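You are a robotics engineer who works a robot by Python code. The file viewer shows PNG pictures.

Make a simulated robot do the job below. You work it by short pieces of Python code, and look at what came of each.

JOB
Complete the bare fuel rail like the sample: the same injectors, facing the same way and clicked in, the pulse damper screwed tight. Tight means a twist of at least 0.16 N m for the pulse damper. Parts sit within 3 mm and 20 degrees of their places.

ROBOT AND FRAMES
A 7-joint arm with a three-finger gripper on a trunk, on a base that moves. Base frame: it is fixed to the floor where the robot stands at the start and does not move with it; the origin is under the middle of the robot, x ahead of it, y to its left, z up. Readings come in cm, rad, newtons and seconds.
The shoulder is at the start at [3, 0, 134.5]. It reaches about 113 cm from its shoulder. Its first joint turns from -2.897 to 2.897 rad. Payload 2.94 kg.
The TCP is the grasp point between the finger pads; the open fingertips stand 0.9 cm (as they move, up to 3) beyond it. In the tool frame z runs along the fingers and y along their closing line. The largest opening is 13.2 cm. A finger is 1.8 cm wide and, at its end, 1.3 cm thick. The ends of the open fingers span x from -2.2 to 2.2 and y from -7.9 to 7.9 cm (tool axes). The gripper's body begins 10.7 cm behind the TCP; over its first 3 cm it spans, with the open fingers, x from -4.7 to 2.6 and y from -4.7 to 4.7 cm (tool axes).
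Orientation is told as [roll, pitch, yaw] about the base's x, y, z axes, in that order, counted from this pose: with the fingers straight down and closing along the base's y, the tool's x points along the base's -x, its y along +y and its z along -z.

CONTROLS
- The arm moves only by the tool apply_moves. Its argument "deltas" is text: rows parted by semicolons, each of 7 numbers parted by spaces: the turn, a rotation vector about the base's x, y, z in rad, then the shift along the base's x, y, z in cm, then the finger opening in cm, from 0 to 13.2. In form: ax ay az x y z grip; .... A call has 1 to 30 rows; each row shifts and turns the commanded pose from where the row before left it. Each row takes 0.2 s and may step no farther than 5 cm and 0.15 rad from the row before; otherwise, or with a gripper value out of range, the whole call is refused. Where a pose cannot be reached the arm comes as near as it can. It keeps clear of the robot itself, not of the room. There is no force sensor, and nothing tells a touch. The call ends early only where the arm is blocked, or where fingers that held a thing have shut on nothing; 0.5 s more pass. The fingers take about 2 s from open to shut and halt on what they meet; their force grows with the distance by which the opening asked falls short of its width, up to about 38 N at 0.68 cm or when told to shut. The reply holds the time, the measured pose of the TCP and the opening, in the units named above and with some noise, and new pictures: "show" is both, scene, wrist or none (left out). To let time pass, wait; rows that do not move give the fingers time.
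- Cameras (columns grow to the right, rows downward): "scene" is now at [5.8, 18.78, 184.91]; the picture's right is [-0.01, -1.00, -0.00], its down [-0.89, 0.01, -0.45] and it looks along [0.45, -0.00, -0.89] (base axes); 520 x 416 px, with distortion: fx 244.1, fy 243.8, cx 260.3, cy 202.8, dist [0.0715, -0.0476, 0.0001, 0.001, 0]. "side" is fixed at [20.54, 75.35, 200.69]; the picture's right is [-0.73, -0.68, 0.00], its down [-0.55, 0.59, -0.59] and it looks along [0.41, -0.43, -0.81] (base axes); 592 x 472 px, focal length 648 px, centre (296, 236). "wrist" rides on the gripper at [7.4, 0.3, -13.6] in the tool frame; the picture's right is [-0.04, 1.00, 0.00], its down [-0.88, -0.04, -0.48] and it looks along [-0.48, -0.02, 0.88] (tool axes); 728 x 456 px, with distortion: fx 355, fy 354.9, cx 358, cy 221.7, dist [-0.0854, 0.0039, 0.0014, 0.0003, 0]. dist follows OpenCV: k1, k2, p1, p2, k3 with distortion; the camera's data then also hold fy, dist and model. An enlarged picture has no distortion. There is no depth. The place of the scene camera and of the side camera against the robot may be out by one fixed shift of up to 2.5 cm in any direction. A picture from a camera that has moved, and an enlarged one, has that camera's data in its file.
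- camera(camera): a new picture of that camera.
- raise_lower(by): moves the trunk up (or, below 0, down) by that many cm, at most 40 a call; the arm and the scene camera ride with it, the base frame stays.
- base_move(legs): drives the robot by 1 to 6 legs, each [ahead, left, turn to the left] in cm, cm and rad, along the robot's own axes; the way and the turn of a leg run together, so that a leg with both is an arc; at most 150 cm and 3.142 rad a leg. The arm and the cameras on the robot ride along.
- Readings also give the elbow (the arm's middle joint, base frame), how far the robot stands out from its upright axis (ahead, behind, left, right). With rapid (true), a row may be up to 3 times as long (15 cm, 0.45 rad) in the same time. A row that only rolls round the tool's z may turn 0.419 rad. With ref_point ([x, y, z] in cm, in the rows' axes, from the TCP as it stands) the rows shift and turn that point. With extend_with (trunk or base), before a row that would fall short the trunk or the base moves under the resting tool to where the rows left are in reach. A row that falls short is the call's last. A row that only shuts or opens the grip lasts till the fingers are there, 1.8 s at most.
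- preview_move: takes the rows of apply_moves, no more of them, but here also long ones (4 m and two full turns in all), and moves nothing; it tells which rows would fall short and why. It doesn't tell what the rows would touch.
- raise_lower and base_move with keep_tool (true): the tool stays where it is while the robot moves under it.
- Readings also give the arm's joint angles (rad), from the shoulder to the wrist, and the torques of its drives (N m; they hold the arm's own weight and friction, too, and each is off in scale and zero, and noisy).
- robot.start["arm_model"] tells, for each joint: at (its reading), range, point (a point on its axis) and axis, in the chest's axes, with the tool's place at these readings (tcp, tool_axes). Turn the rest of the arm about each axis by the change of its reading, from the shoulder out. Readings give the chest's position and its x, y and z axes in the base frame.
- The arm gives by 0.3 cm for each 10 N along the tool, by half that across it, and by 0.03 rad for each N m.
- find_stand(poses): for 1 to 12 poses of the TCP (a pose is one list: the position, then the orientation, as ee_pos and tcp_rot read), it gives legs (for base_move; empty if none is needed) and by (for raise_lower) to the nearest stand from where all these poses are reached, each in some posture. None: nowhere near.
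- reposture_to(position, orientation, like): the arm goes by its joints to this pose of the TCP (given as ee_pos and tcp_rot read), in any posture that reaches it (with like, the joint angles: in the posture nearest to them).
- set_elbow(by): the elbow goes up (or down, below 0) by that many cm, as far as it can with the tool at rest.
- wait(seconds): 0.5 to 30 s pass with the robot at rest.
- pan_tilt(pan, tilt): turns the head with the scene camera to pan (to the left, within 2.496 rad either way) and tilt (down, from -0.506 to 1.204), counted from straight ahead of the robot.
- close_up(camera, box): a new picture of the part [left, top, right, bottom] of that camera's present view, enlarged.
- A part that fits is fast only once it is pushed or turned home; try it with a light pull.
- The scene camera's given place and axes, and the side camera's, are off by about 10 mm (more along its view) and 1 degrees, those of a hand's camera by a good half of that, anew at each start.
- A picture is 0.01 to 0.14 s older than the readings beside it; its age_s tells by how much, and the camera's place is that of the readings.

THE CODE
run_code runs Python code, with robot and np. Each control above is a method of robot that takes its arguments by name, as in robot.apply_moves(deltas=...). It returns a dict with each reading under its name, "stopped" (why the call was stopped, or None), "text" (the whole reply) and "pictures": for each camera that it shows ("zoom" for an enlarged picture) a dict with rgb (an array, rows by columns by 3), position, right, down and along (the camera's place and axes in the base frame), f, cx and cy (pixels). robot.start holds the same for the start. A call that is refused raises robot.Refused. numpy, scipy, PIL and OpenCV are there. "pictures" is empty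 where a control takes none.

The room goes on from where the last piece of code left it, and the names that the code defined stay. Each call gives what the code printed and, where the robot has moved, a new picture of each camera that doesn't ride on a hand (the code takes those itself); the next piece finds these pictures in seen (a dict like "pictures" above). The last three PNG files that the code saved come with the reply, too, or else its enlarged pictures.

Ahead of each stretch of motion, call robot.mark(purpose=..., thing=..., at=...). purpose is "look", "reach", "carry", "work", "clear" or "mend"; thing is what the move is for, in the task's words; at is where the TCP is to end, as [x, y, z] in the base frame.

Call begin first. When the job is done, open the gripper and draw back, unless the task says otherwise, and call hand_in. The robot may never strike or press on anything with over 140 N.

Request:
begin()

```text
The code runs in /workdir/runs/start0.
time_s: 0.0
ee_pos: [47.65, -24.86, 116.42]
tcp_rot: [0.001, 0.003, 0.0]
width: 13.18
joint angles: [0.51, 0.166, 0.471, 1.791, 0.002, 0.71, -0.511]
joint torques: [-0.02, -26.84, -20.02, -5.9, 0.39, 0.24, -0.03]
elbow: [20.63, -10.03, 172.07]
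trunk travel left (down, up): [-40.9, 13.1]
robot x, y, heading: [-0.14, -0.08, 0.003]
stands out: [54.2, 27.0, 27.0, 33.6]
chest position: [0.62, -0.1, 134.27]
chest axes: [[1.0, 0.0, -0.0038], [0.0, 1.0, 0.0009], [0.0038, -0.0009, 1.0]]
head pan, tilt: [-0.007, 1.103]
at 0 s; pictures: scene, side
```

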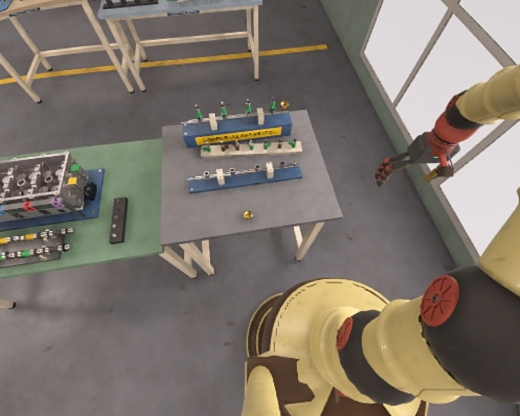

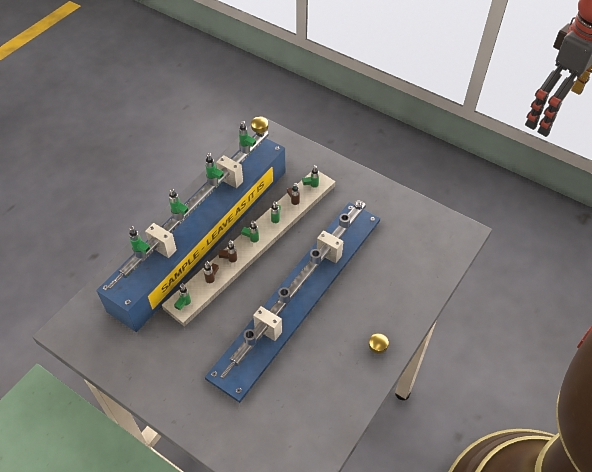

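```python
from PIL import Image
import json
print(robot.start.keys())
print(robot.start['arm_model'])
def save(p,name,scale=1):
    im=Image.fromarray(p['rgb'])
    if scale!=1: im=im.resize((int(im.width*scale),int(im.height*scale)),Image.BICUBIC)
    im.save(name)
def info(p): return {k:v for k,v in p.items() if k!='rgb'}
r=robot.close_up(camera='side',box=[80,100,400,355]); z1=r['pictures']['zoom']; print(info(z1), z1['rgb'].shape); save(z1,'a.png')
r=robot.close_up(camera='scene',box=[165,90,335,226]); z2=r['pictures']['zoom']; print(info(z2), z2['rgb'].shape); save(z2,'b.png')
print(r['text'])
print({k:info(v) for k,v in robot.start['pictures'].items()})
```

```text
dict_keys(['stopped', 'text', 'time_s', 'ee_pos', 'tcp_rot', 'width', 'joint angles', 'joint torques', 'elbow', 'trunk travel left (down, up)', 'robot x, y, heading', 'stands out', 'chest position', 'chest axes', 'head pan, tilt', 'pictures', 'arm_model'])
{'at': [0.50981, 0.16633, 0.47089, 1.79088, 0.00192, 0.71105, -0.51138], 'range': [[-2.86234, 2.86234], [-1.46608, 2.05949], [-0.45379, 1.65806], [0.03491, 2.56563], [-2.86234, 2.86234], [-2.00713, 2.00713], [-3.00197, 3.00197]], 'point': [[2.56, 0.1, -17.68], [2.49, 0.12, 0.12], [5.64, -1.67, 22.18], [20.11, -9.78, 37.74], [30.42, -15.54, 30.52], [46.54, -24.53, 9.36], [46.58, -24.53, 2.36]], 'axis': [[0.0038, -0.0009, -1.0], [0.4881, 0.8728, 0.0011], [0.4881, 0.8728, 0.0011], [0.4881, 0.8728, 0.0011], [0.5741, -0.3201, -0.7537], [0.4893, 0.8721, 0.0023], [0.0065, -0.001, -1.0]], 'slides': [False, False, False, False, False, False, False], 'tcp': [46.71, -24.55, -17.44], 'tool_axes': [[-1.0, -0.0001, -0.0065], [0.0, 1.0, -0.001], [0.0065, -0.001, -1.0]]}
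{'position': array([ 20.54,  75.35, 200.69]), 'right': array([-0.729 , -0.6846,  0.    ]), 'down': array([-0.5511,  0.5868, -0.5932]), 'along': array([ 0.4061, -0.4324, -0.805 ]), 'f': 1199.5, 'cx': 399.6, 'cy': 251.7, 'age_s': 0.085} (472, 592, 3)
{'position': array([  5.8 ,  18.78, 184.91]), 'right': array([-7.5e-03, -1.0e+00, -8.0e-04]), 'down': array([-0.8942,  0.0071, -0.4476]), 'along': array([ 0.4476, -0.0026, -0.8942]), 'f': 753.0, 'cx': 291.4, 'cy': 344.8, 'age_s': 0.035} (417, 520, 3)
3.08 times; it has an f, cx and cy of its own
{'scene': {'position': array([  5.8 ,  18.78, 184.91]), 'right': array([-7.5e-03, -1.0e+00, -8.0e-04]), 'down': array([-0.8942,  0.0071, -0.4476]), 'along': array([ 0.4476, -0.0026, -0.8942]), 'f': 244.1, 'cx': 260.3, 'cy': 202.8, 'fy': 243.8, 'dist': array([ 0.0715, -0.0476,  0.0001,  0.001 ,  0.    ]), 'model': 'radial', 'age_s': 0.035}, 'wrist': {'position': array([ 40.28, -24.46, 130.02]), 'right': array([0.044 , 0.9991, 0.0011]), 'down': array([ 0.8796, -0.0392,  0.4741]), 'along': array([ 0.4737, -0.0199, -0.8804]), 'f': 355.0, 'cx': 358.0, 'cy': 221.7, 'fy': 354.9, 'dist': array([-0.0854,  0.0039,  0.0014,  0.0003,  0.    ]), 'model': 'radial', 'age_s': 0.019}, 'side': {'position': array([ 20.54,  75.35, 200.69]), 'right': array([-0.729 , -0.6846,  0.    ]), 'down': array([-0.5511,  0.5868, -0.5932]), 'along': array([ 0.4061, -0.4324, -0.805 ]), 'f': 648.4, 'cx': 296.0, 'cy': 236.0, 'age_s': 0.085}}
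at 0 s; pictures: a.png, b.png
```

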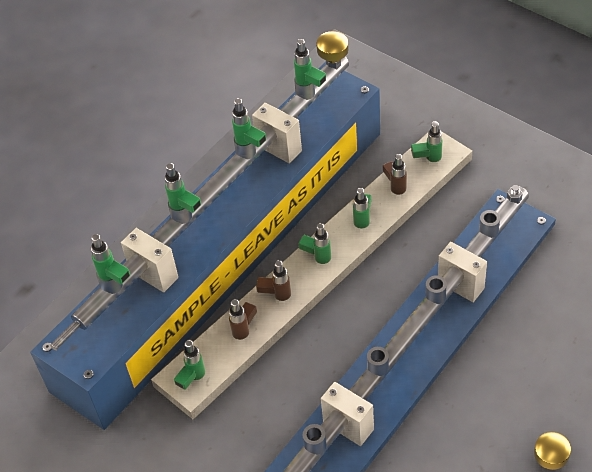

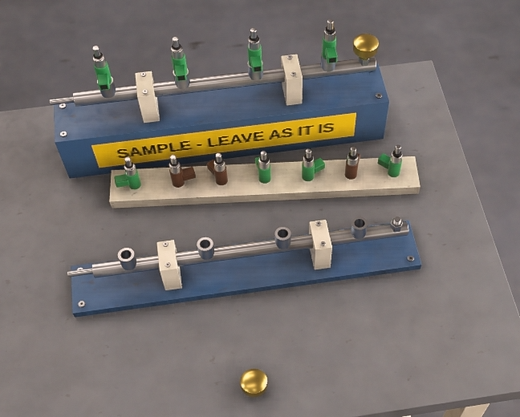

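```python
Z={}
def zoom(cam,cx,cy,name,k=6,scale=1.6):
    W,H={'side':(592,472),'scene':(520,416),'wrist':(728,456)}[cam]
    w,h=W/k,H/k
    l=min(max(0,cx-w/2),W-w);t=min(max(0,cy-h/2),H-h)
    r=robot.close_up(camera=cam,box=[l,t,l+w,t+h]); p=r['pictures']['zoom']; Z[name]=p; save(p,name+'.png',scale); return p
zoom('side',150,235,'s1',scale=2);zoom('side',235,150,'s2',scale=2);zoom('side',210,275,'s3',scale=2)
```

```text
at 0 s; pictures: s1.png, s2.png, s3.png
```

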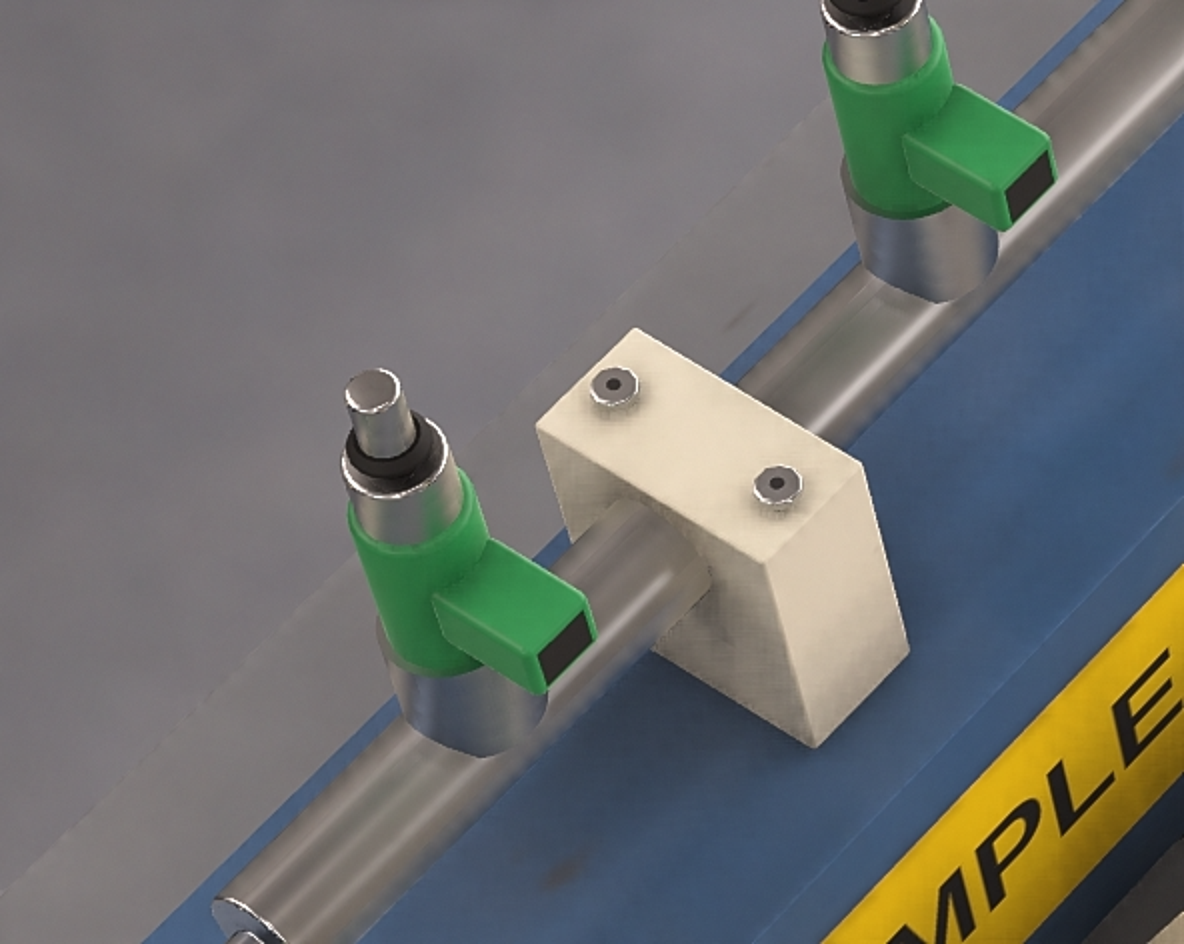

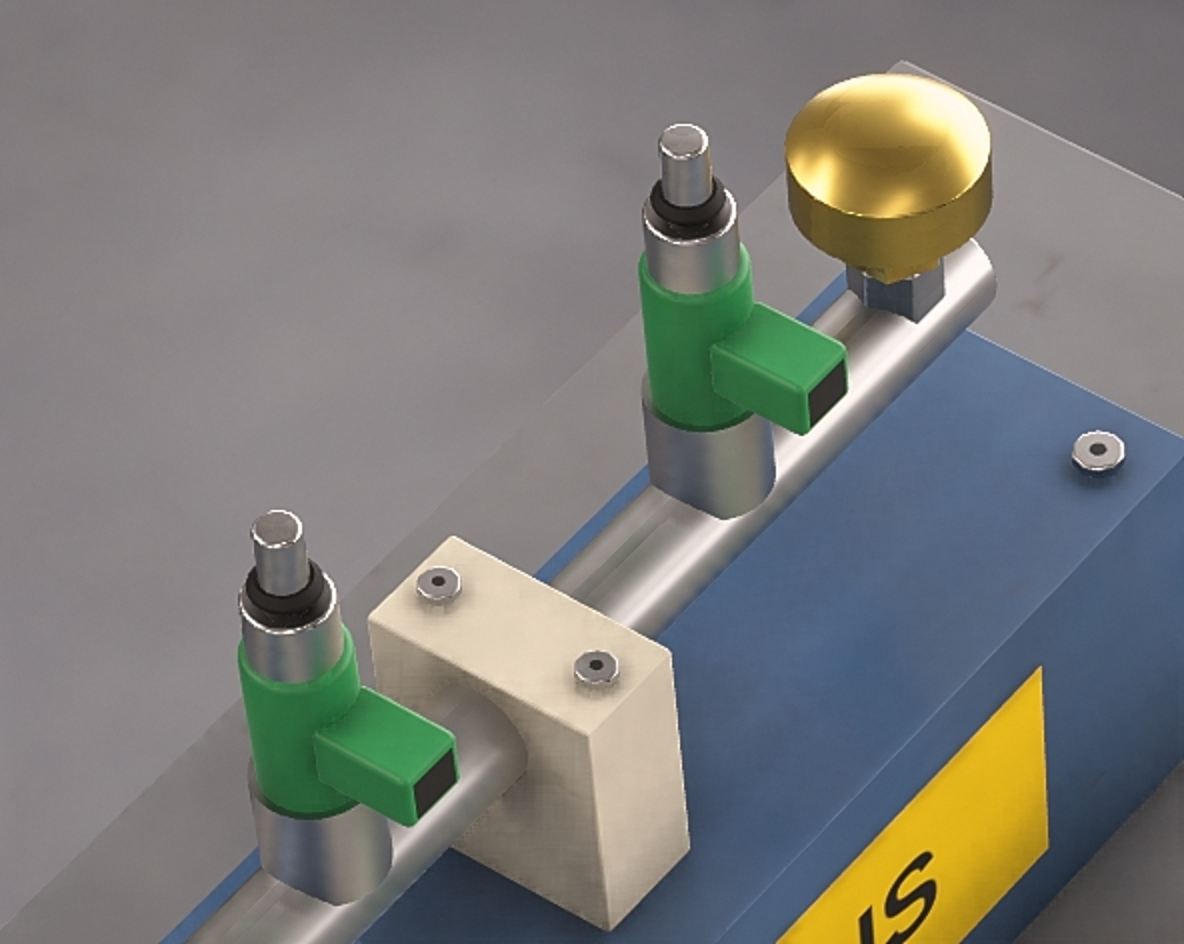

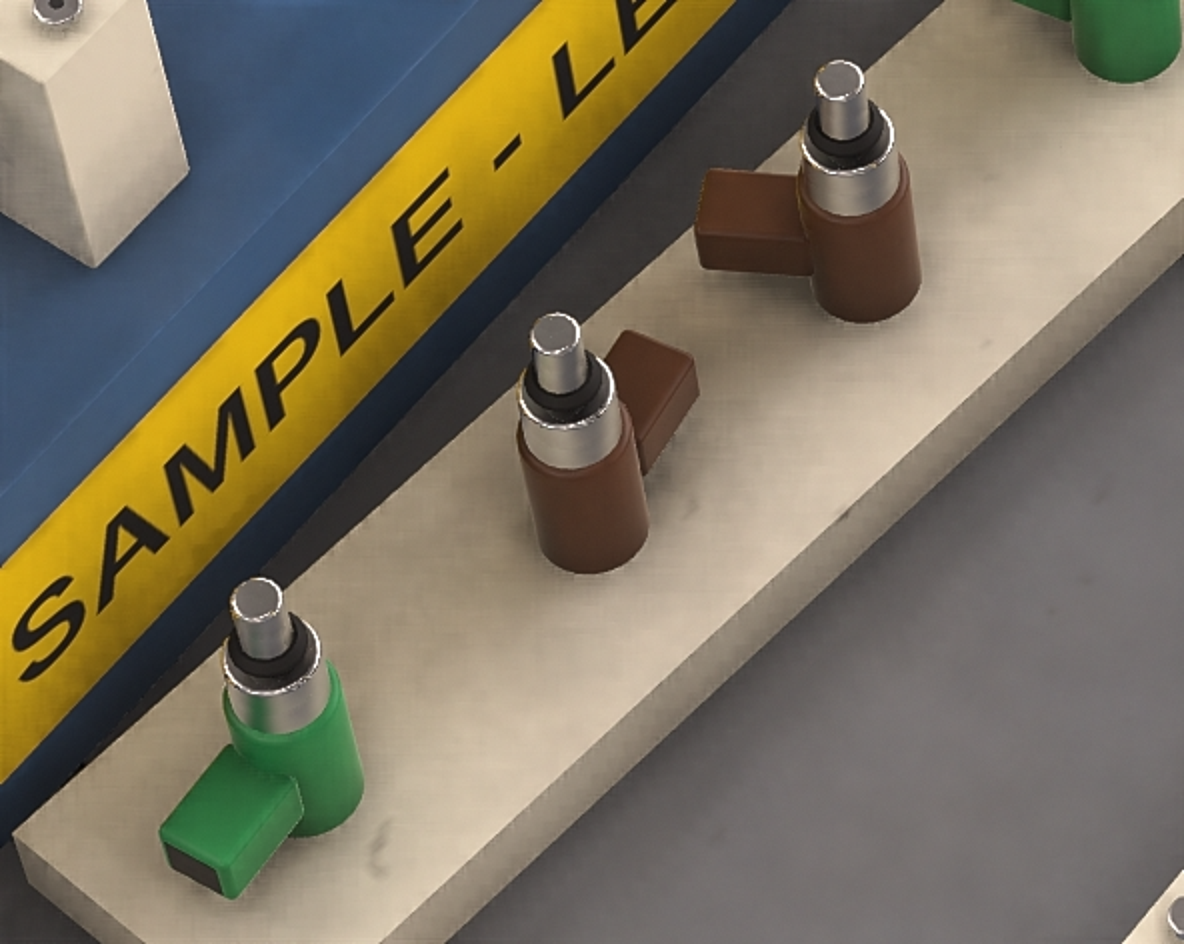

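```python
zoom('side',285,205,'s4',scale=2);zoom('side',335,232,'s5',scale=2);zoom('side',265,320,'s6',scale=2)
```

```text
at 0 s; pictures: s4.png, s5.png, s6.png
```

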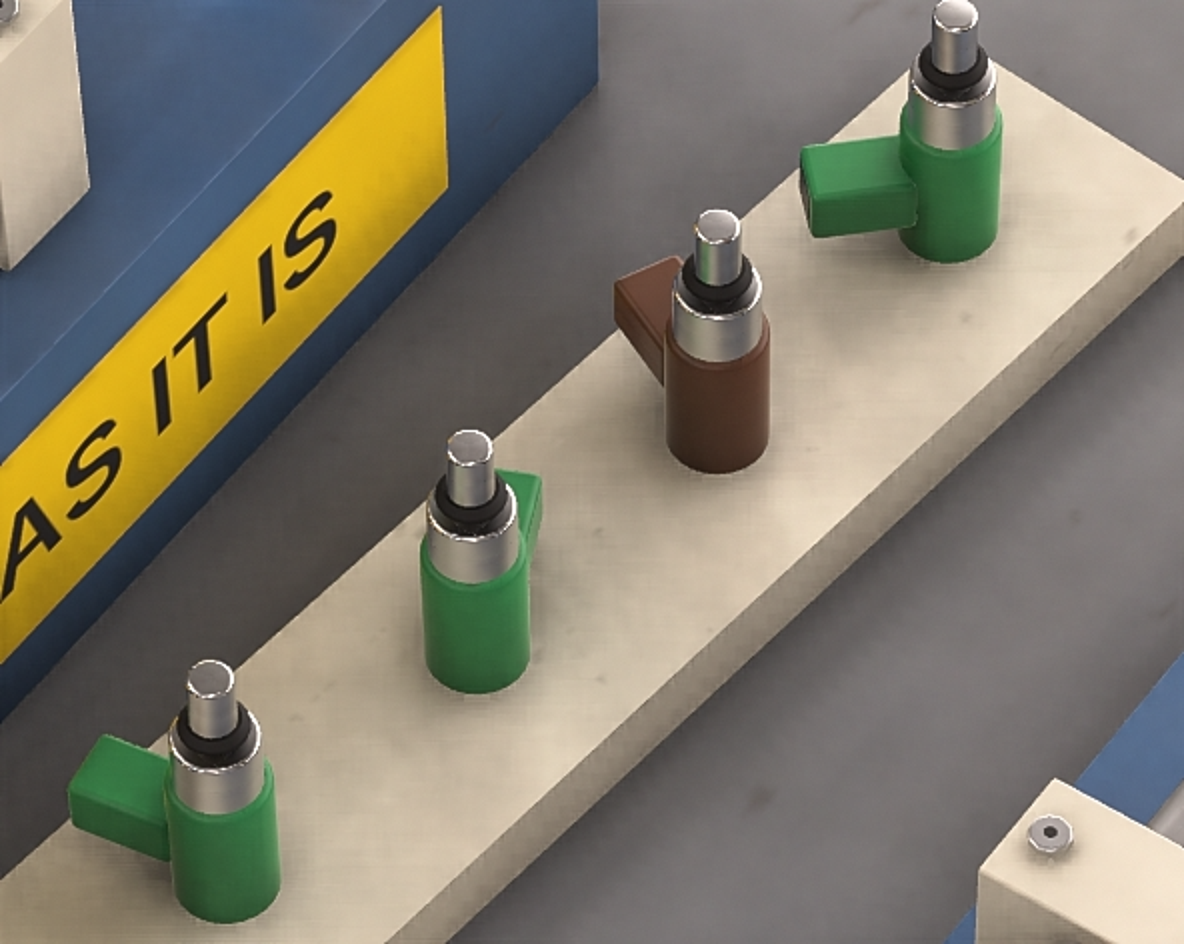

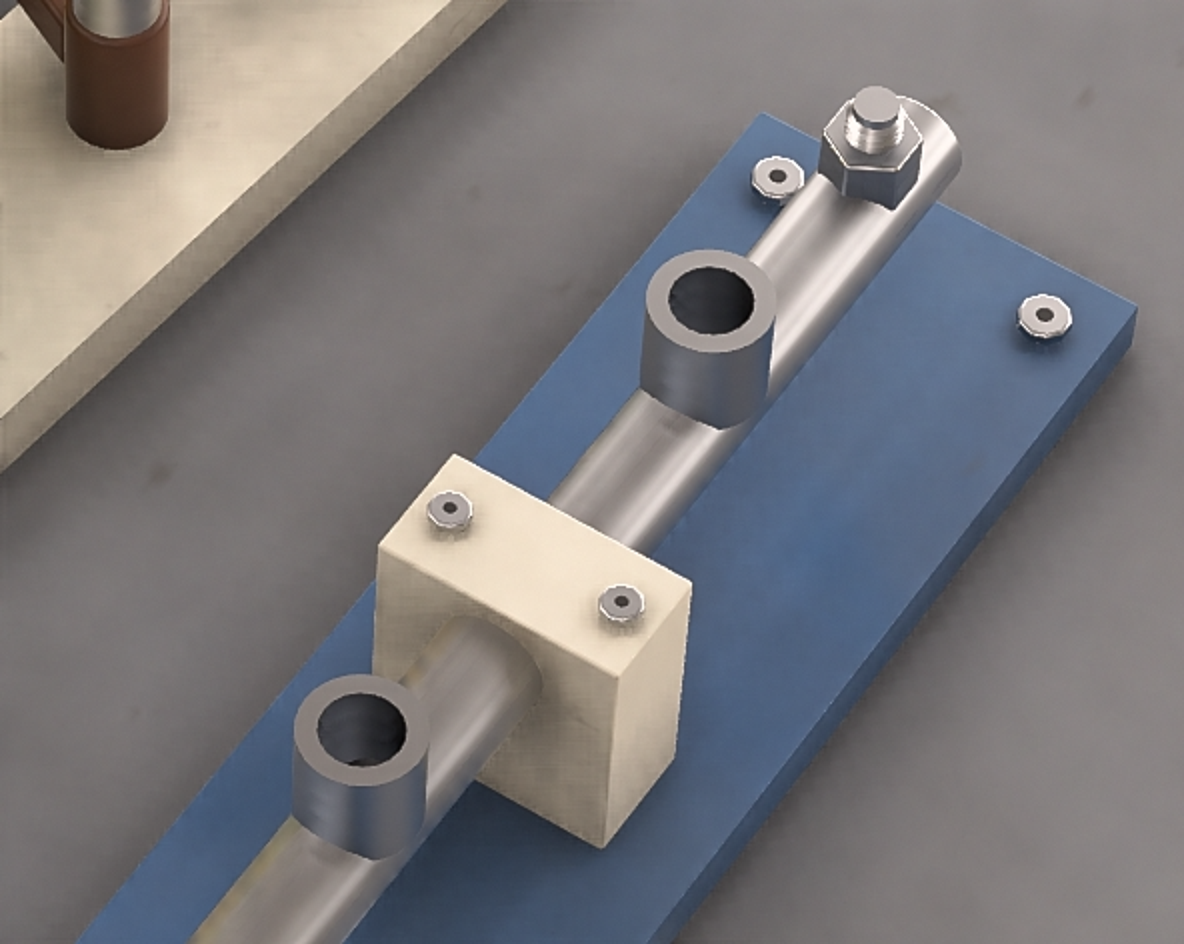

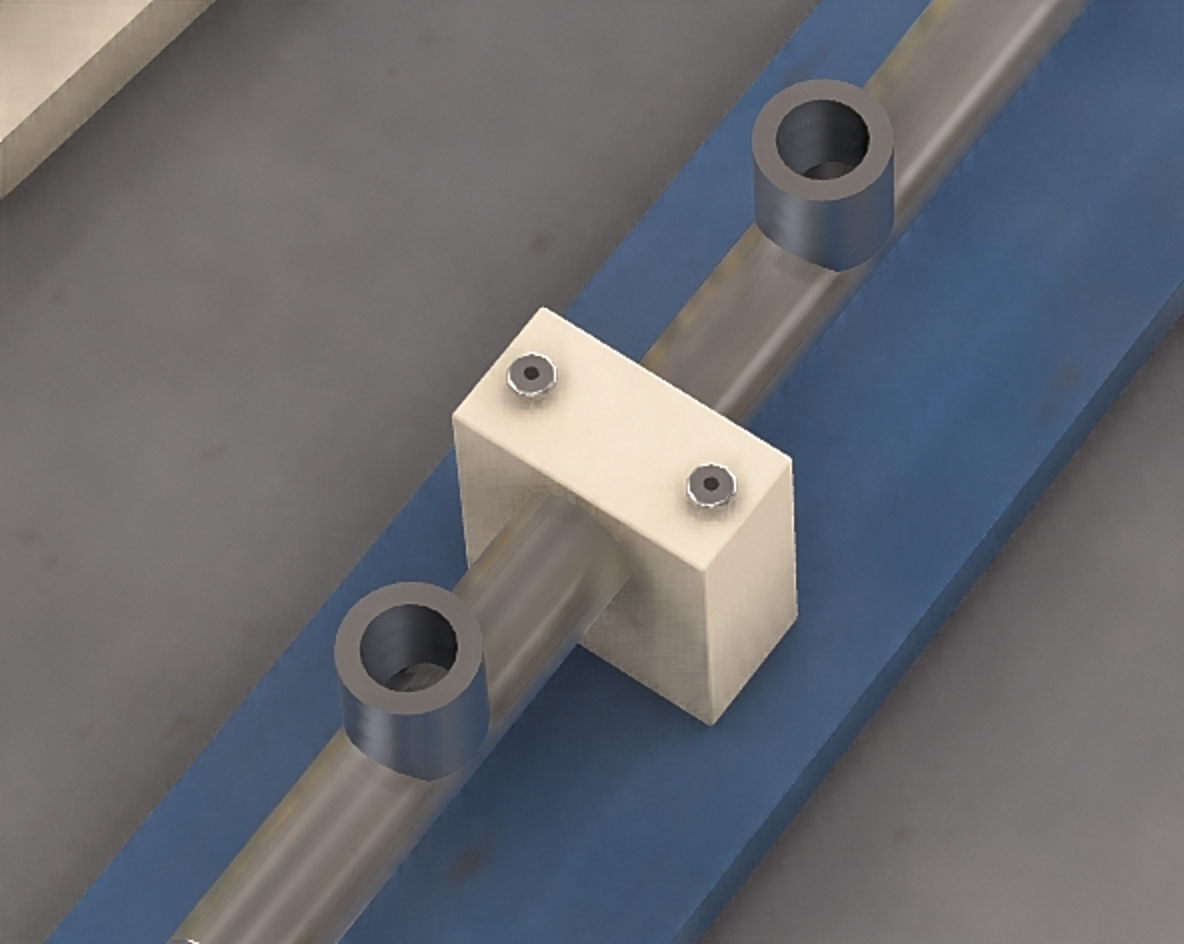

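```python
zoom('scene',217,125,'c1',scale=2);zoom('scene',272,122,'c2',scale=2);zoom('side',379,343,'s7',scale=2)
```

```text
at 0 s; pictures: c1.png, c2.png, s7.png
```

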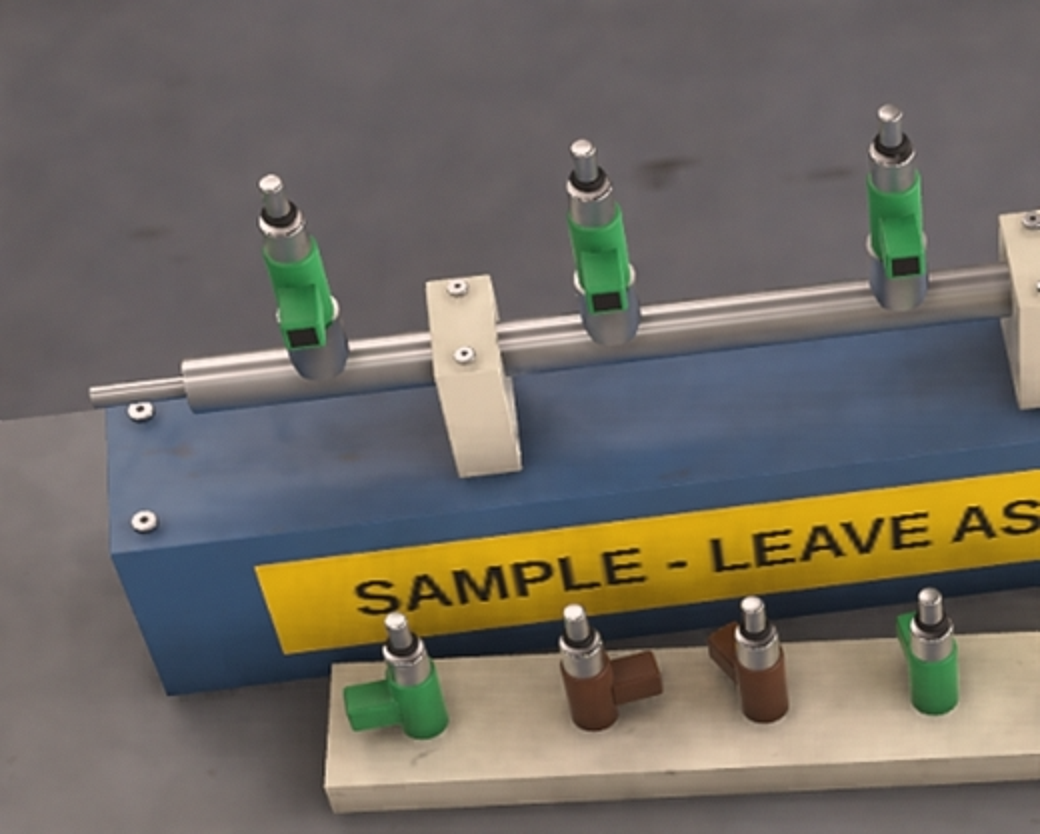

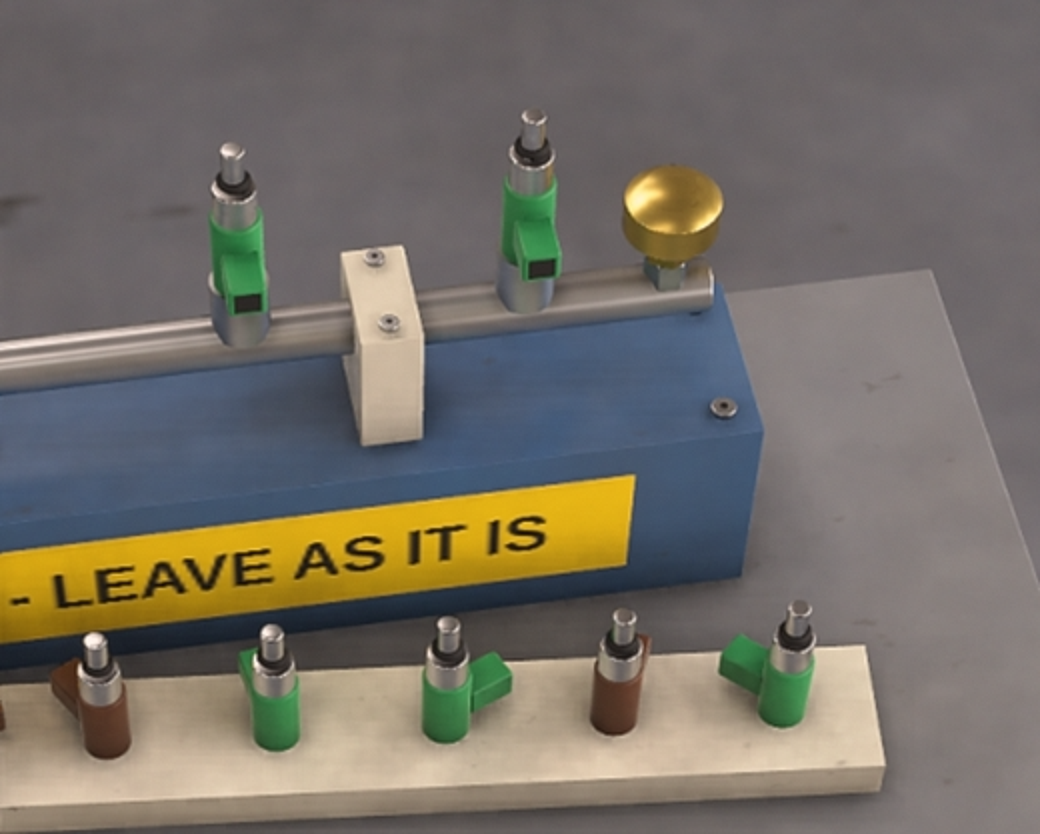

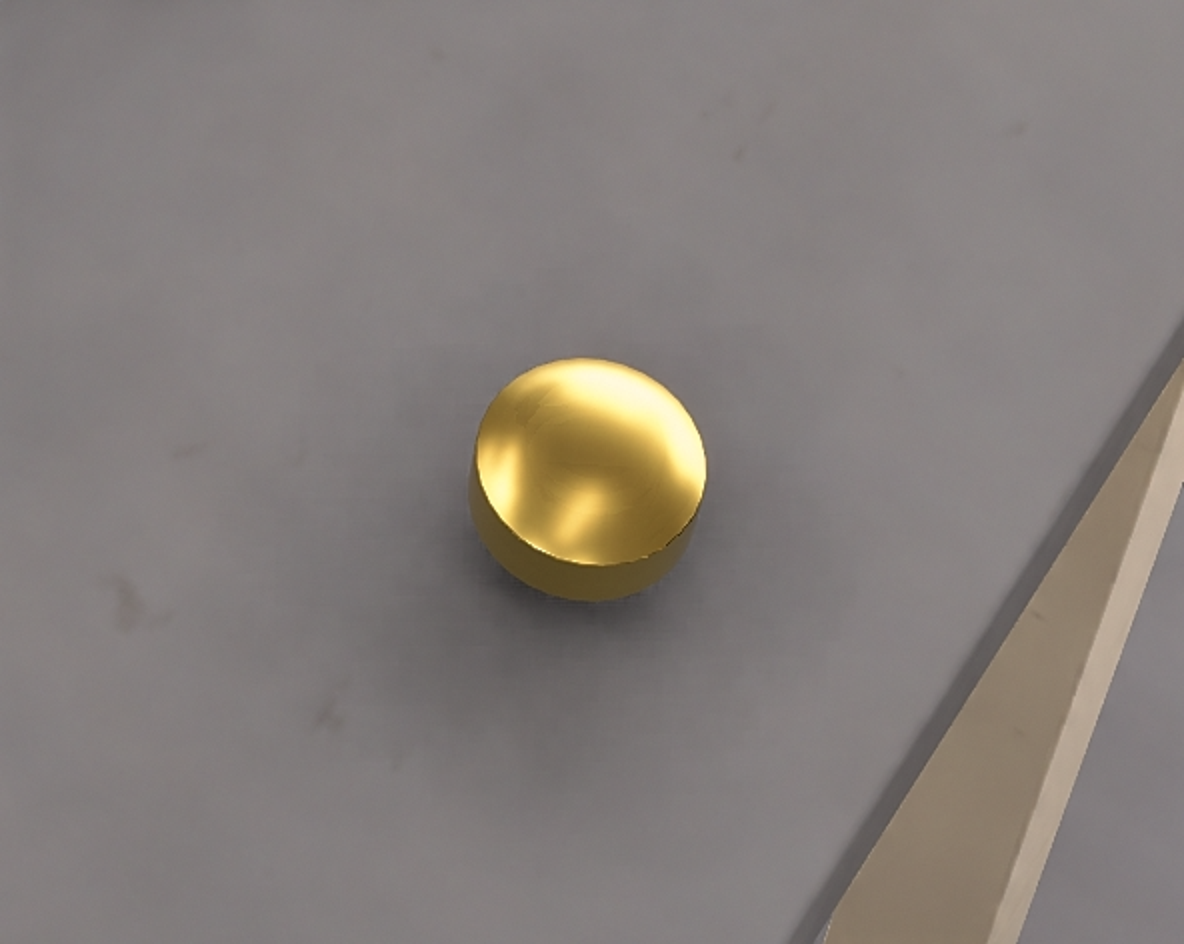

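```python
zoom('scene',222,190,'c3',scale=2);zoom('scene',272,190,'c4',scale=2); save(robot.start['pictures']['wrist'],'w0.png',1.5)
```

```text
at 0 s; pictures: c3.png, c4.png, w0.png
```

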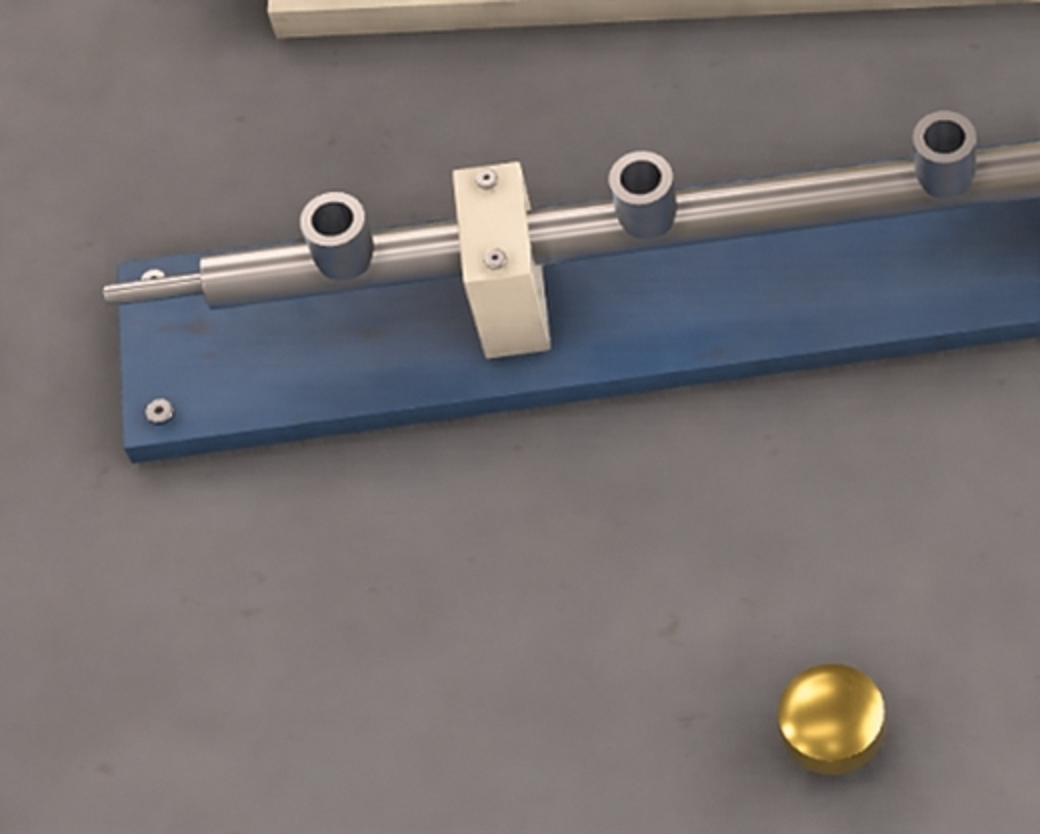

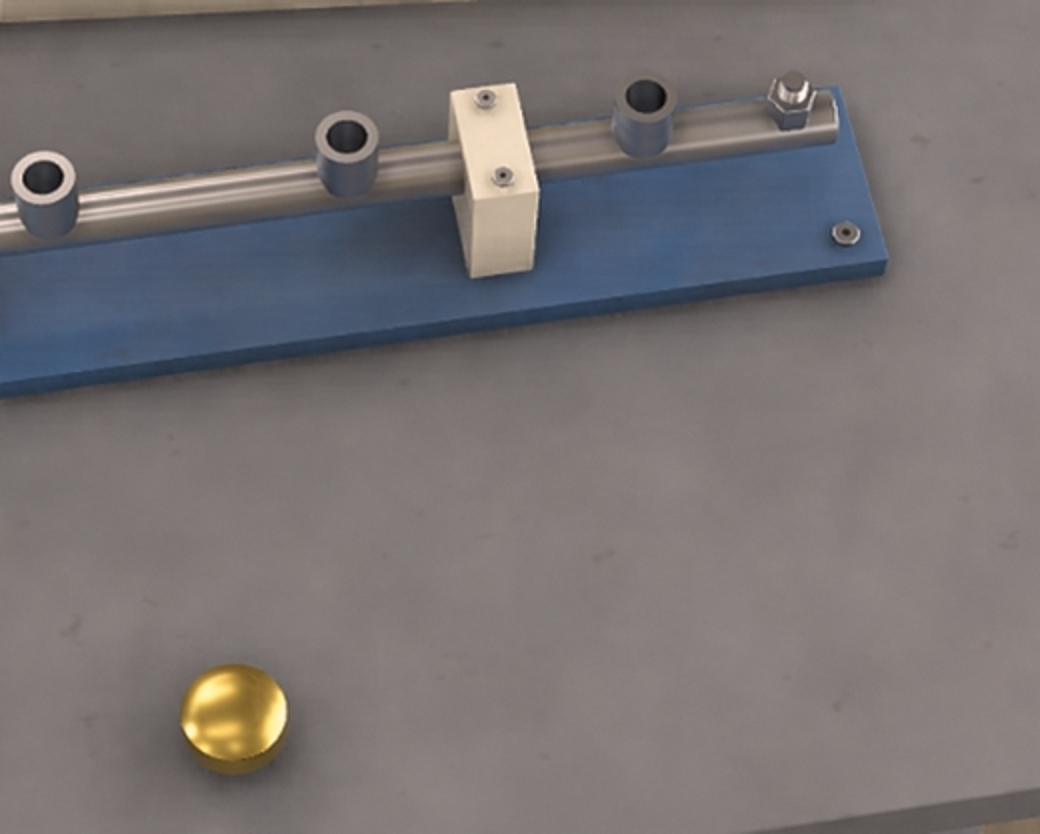

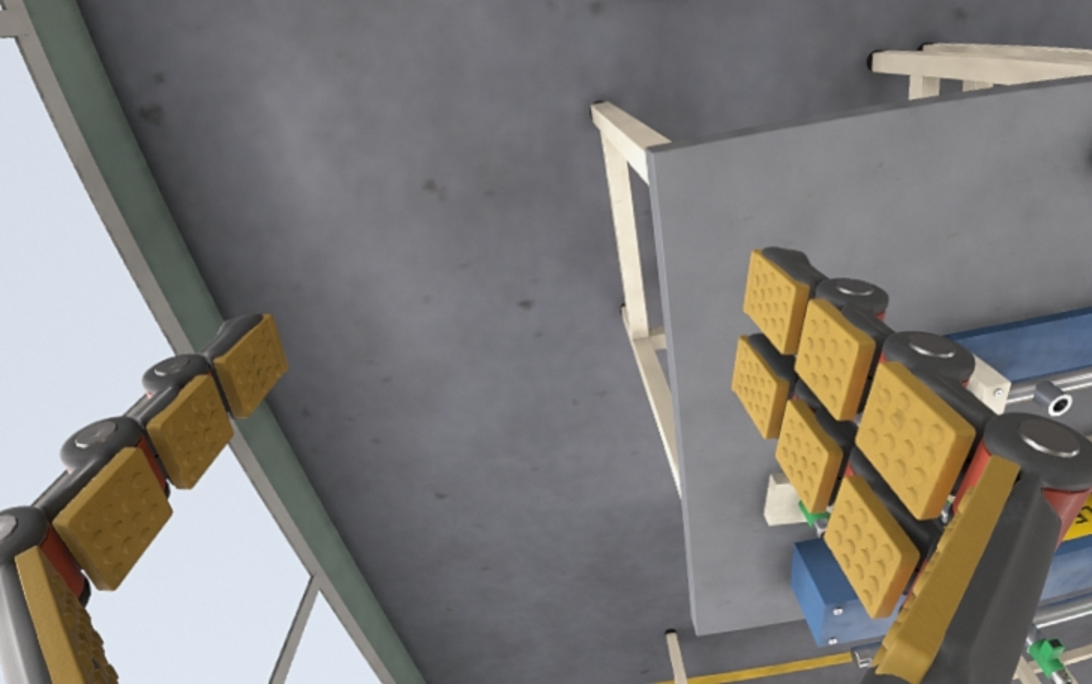

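```python
import cv2
from scipy.spatial.transform import Rotation as Rot
from scipy.optimize import least_squares
np.set_printoptions(precision=3,suppress=True,linewidth=150)
def ray(p,u,v,s=1):
    u=(u+0.5)/s-0.5; v=(v+0.5)/s-0.5
    if 'dist' in p and p.get('dist') is not None:
        K=np.array([[p['f'],0,p['cx']],[0,p.get('fy',p['f']),p['cy']],[0,0,1]])
        x,y=cv2.undistortPoints(np.array([[[u,v]]],float),K,np.array(p['dist']))[0,0]
    else: x,y=(u-p['cx'])/p['f'],(v-p['cy'])/p['f']
    d=x*np.array(p['right'])+y*np.array(p['down'])+np.array(p['along'])
    return np.array(p['position'],float),d/np.linalg.norm(d)
def tri(rays):
    A=np.zeros((3,3));b=np.zeros(3)
    for o,d in rays:
        M=np.eye(3)-np.outer(d,d);A+=M;b+=M@o
    x=np.linalg.solve(A,b)
    return x,[round(float(np.linalg.norm(np.cross(x-o,d))),3) for o,d in rays]
def onz(r,z): o,d=r; return o+d*(z-o[2])/d[2]
obs={
'cup1':[('s6',409,648),('c3',332,218)],
'cup2':[('s6',823,139),('c3',641,177)],
'cup3':[('s5',361,729),('c4',347,136)],
'cup4':[('s5',711,300),('c4',646,97)],
'stud':[('s5',877,103),('c4',793,80)],
'i1':[('s3',257,598),('c1',396,622)],
'i2':[('s3',555,333),('c1',573,612)],
'i3':[('s3',840,78),('c1',752,605)],
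'i4':[('s4',211,678),('c2',271,633)],
'i5':[('s4',470,447),('c2',448,625)],
'i6':[('s4',718,226),('c2',624,617)],
'i7':[('s4',956,14),('c2',799,608)],
'S1':[('s1',373,390),('c1',270,183)],
'S3':[('s2',277,528),('c2',232,151)],
'S4':[('s2',684,141),('c2',534,117)],
'b1':[('s6',531,373),('c3',486,177)],
'b2':[('s6',711,484),('c3',495,258)],
'b3':[('s5',450,508),('c4',486,97)],
'b4':[('s5',622,602),('c4',503,175)],
'b5':[('s5',1045,315),('c4',846,232)],
'sb1':[('s1',613,384),('c1',457,286)],
'sb2':[('s1',777,483),('c1',463,354)],
'sb3':[('s2',438,581),('c2',374,257)],
'sb4':[('s2',596,665),('c2',389,322)],
'sb5':[('s2',1098,449),('c2',724,406)],
'damp':[('s7',591,463),('c4',234,712)],
'platecorner_top':[('s5',1137,306),('c4',887,259)],
'platecorner_bot':[('s5',1133,342),('c4',885,274)],
'tablecorner':[('s2',902,61),('c2',932,270)],
}
P={}
for k,v in obs.items():
    x,e=tri([ray(Z[n],u,w,2) for n,u,w in v]);P[k]=x;print(k,x,e)
```

```text
cup1 [63.802 41.347 97.318] [0.038, 0.038]
cup2 [65.707 30.537 96.84 ] [0.108, 0.108]
cup3 [67.609 19.664 96.425] [0.179, 0.179]
cup4 [69.489  8.687 95.999] [0.234, 0.234]
stud [70.373  3.193 95.729] [0.262, 0.262]
i1 [80.633 42.713 97.114] [0.129, 0.129]
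i2 [81.073 36.081 97.014] [0.19, 0.19]
i3 [81.59 29.34 96.73] [0.2, 0.2]
i4 [82.104 22.586 96.441] [0.236, 0.236]
i5 [82.636 15.789 96.165] [0.274, 0.274]
i6 [83.141  8.974 95.927] [0.309, 0.309]
i7 [83.604  2.166 95.782] [0.356, 0.356]
S1 [ 88.258  45.173 110.785] [0.334, 0.334]
S3 [ 92.166  23.678 110.072] [0.435, 0.435]
S4 [ 94.076  12.828 109.775] [0.491, 0.491]
b1 [66.427 36.279 95.921] [0.065, 0.065]
b2 [63.071 35.737 95.791] [0.028, 0.028]
b3 [70.209 14.522 95.086] [0.221, 0.221]
b4 [66.831 13.965 94.975] [0.196, 0.196]
b5 [68.003  0.475 89.178] [0.222, 0.222]
sb1 [ 90.961  40.145 103.568] [0.288, 0.288]
sb2 [ 87.58   39.645 103.556] [0.262, 0.262]
sb3 [ 94.828  18.584 102.86 ] [0.381, 0.381]
sb4 [ 91.49   18.037 102.795] [0.38, 0.38]
sb5 [92.741  4.692 97.133] [0.397, 0.397]
damp [47.639 23.655 90.544] [0.09, 0.09]
platecorner_top [67.07  -1.109 88.739] [0.194, 0.194]
platecorner_bot [67.093 -1.202 87.589] [0.214, 0.214]
tablecorner [109.693  -6.595  88.24 ] [0.433, 0.433]
at 0 s; pictures: none, as the robot has not moved
```

```python
zoom('side',550,95,'g1',k=5,scale=2);zoom('scene',410,165,'g2',k=5,scale=2);zoom('wrist',610,350,'g3',k=2.2,scale=1.6)
```

```text
at 0 s; pictures: g1.png, g2.png, g3.png
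```

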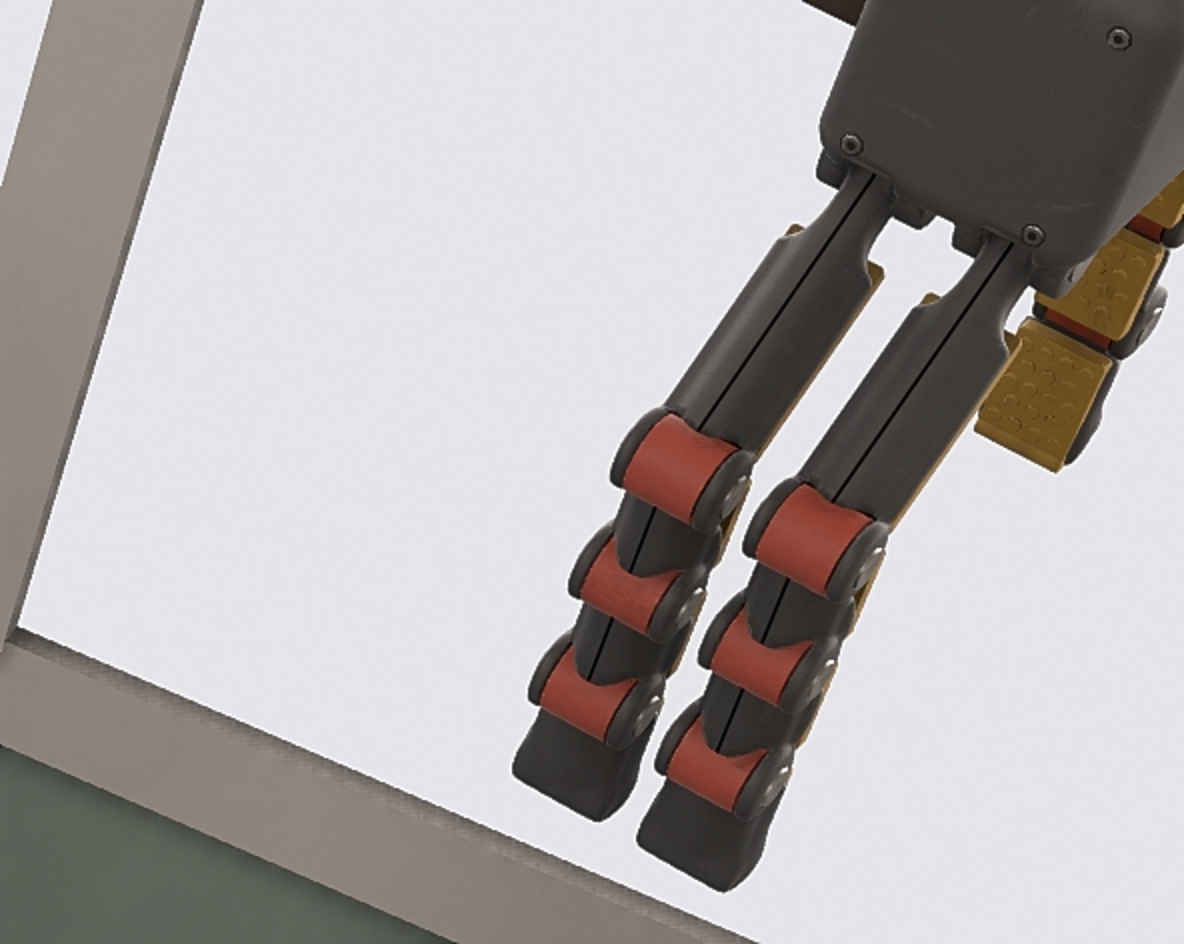

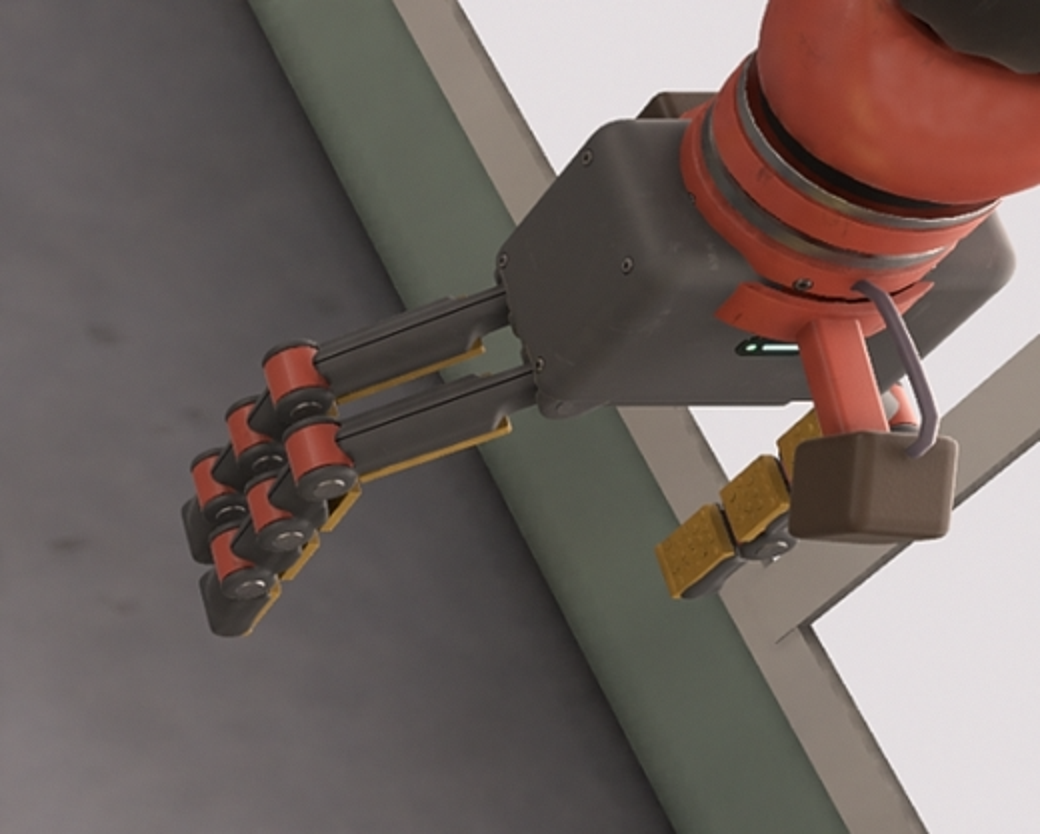

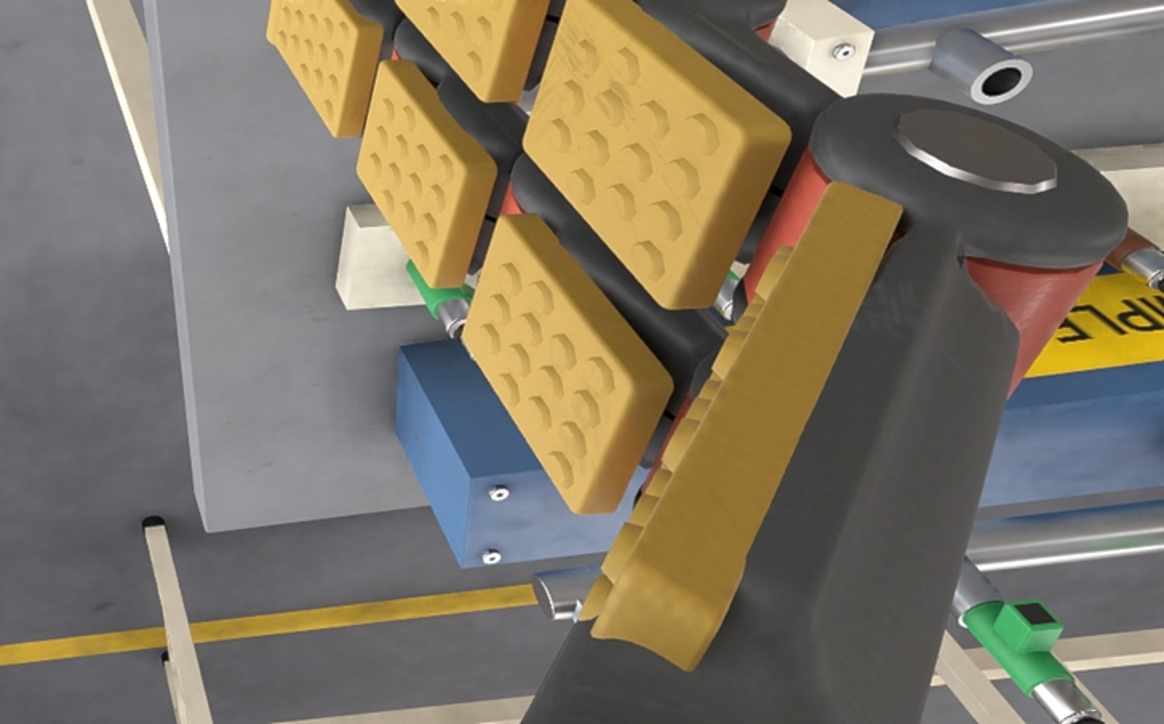

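```python
for i in range(5):
    r=robot.camera(camera='wrist'); p=r['pictures']['wrist']
    print(r.get('ee_pos'),r.get('tcp_rot'),p['position'],p['along'],p['right'])
print(r.keys(), r['text'])
r=robot.close_up(camera='wrist',box=[0,0,364,228]); print(r.keys(), info(r['pictures']['zoom']))
for pos,yaw in [([81,43,96],-1.45),([81,43,96],1.7),([64,41,102],0.17),([83.6,2,96],-2.1),([82,22,96],-2.9),([82,22,96],3.3),([82.6,16,96],2.2)]:
    print(pos,yaw,robot.find_stand(poses=[pos+[0,0,yaw]])['text'])
    d=np.array(pos)-robot.start['ee_pos']
    print('   ',robot.preview_move(deltas=f"0 0 {yaw} {d[0]} {d[1]} {d[2]} 4")['text'])
```

```text
None None [ 40.28 -24.46 130.02] [ 0.474 -0.02  -0.88 ] [0.044 0.999 0.001]
None None [ 40.28 -24.46 130.02] [ 0.474 -0.02  -0.88 ] [0.044 0.999 0.001]
None None [ 40.28 -24.46 130.02] [ 0.474 -0.02  -0.88 ] [0.044 0.999 0.001]
None None [ 40.28 -24.46 130.02] [ 0.474 -0.02  -0.88 ] [0.044 0.999 0.001]
None None [ 40.28 -24.46 130.02] [ 0.474 -0.02  -0.88 ] [0.044 0.999 0.001]
dict_keys(['stopped', 'text', 'taken', 'pictures']) taken
dict_keys(['stopped', 'text', '1.68 times; it has an f, cx and cy of its own', 'pictures']) {'position': array([ 40.28, -24.46, 130.02]), 'right': array([0.044, 0.999, 0.001]), 'down': array([ 0.88 , -0.039,  0.474]), 'along': array([ 0.474, -0.02 , -0.88 ]), 'f': 594.9, 'cx': 714.7, 'cy': 442.6, 'age_s': 0.019}
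[81, 43, 96] -1.45 legs: [[22.5, 7.5, 0.0]]
by: 0.0
    would fall short: row 1 (row 1: the arm is stretched; short by 3.8 cm and 0.07 rad; no clear posture reaches the last pose from here; it does with the base 7.1 cm ahead and 7.1 to the left; it does with the tool turned by [0.419, -0.332, 0.0] rad about the base axes; with extend_with the robot looks for a place from which the rows are in reach)
[81, 43, 96] 1.7 legs: [[22.5, 7.5, 0.0]]
by: 0.0
    would fall short: row 1 (row 1: the arm is stretched; short by 3.8 cm and 0.087 rad; no clear posture reaches the last pose from here; it does with the base 7.1 cm ahead and 7.1 to the left; it does with the tool turned by [0.07, -0.524, 0.0] rad about the base axes; with extend_with the robot looks for a place from which the rows are in reach)
[64, 41, 102] 0.17 legs: [[7.5, 0.0, 0.0]]
by: 0.0
    every row is in reach
[83.6, 2, 96] -2.1 legs: [[15.0, 0.0, 0.0]]
by: 0.0
    every row is in reach
[82, 22, 96] -2.9 legs: [[15.0, 15.0, 0.0]]
by: 0.0
    would fall short: row 1 (row 1: joint 7 at its end (1 is at the shoulder); short by 2.8 cm and 0.14 rad; no clear posture reaches the last pose from here; it does with the base 7.1 cm ahead and -7.1 to the left; it does with the tool turned by [0.227, -0.14, 0.0] rad about the base axes; with extend_with the robot looks for a place from which the rows are in reach)
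[82, 22, 96] 3.3 legs: [[15.0, 0.0, 0.0]]
by: 0.0
    every row is in reach
[82.6, 16, 96] 2.2 legs: [[15.0, 0.0, 0.0]]
by: 0.0
    every row is in reach
at 0 s; pictures: scene, side, 023_zoom.png
```

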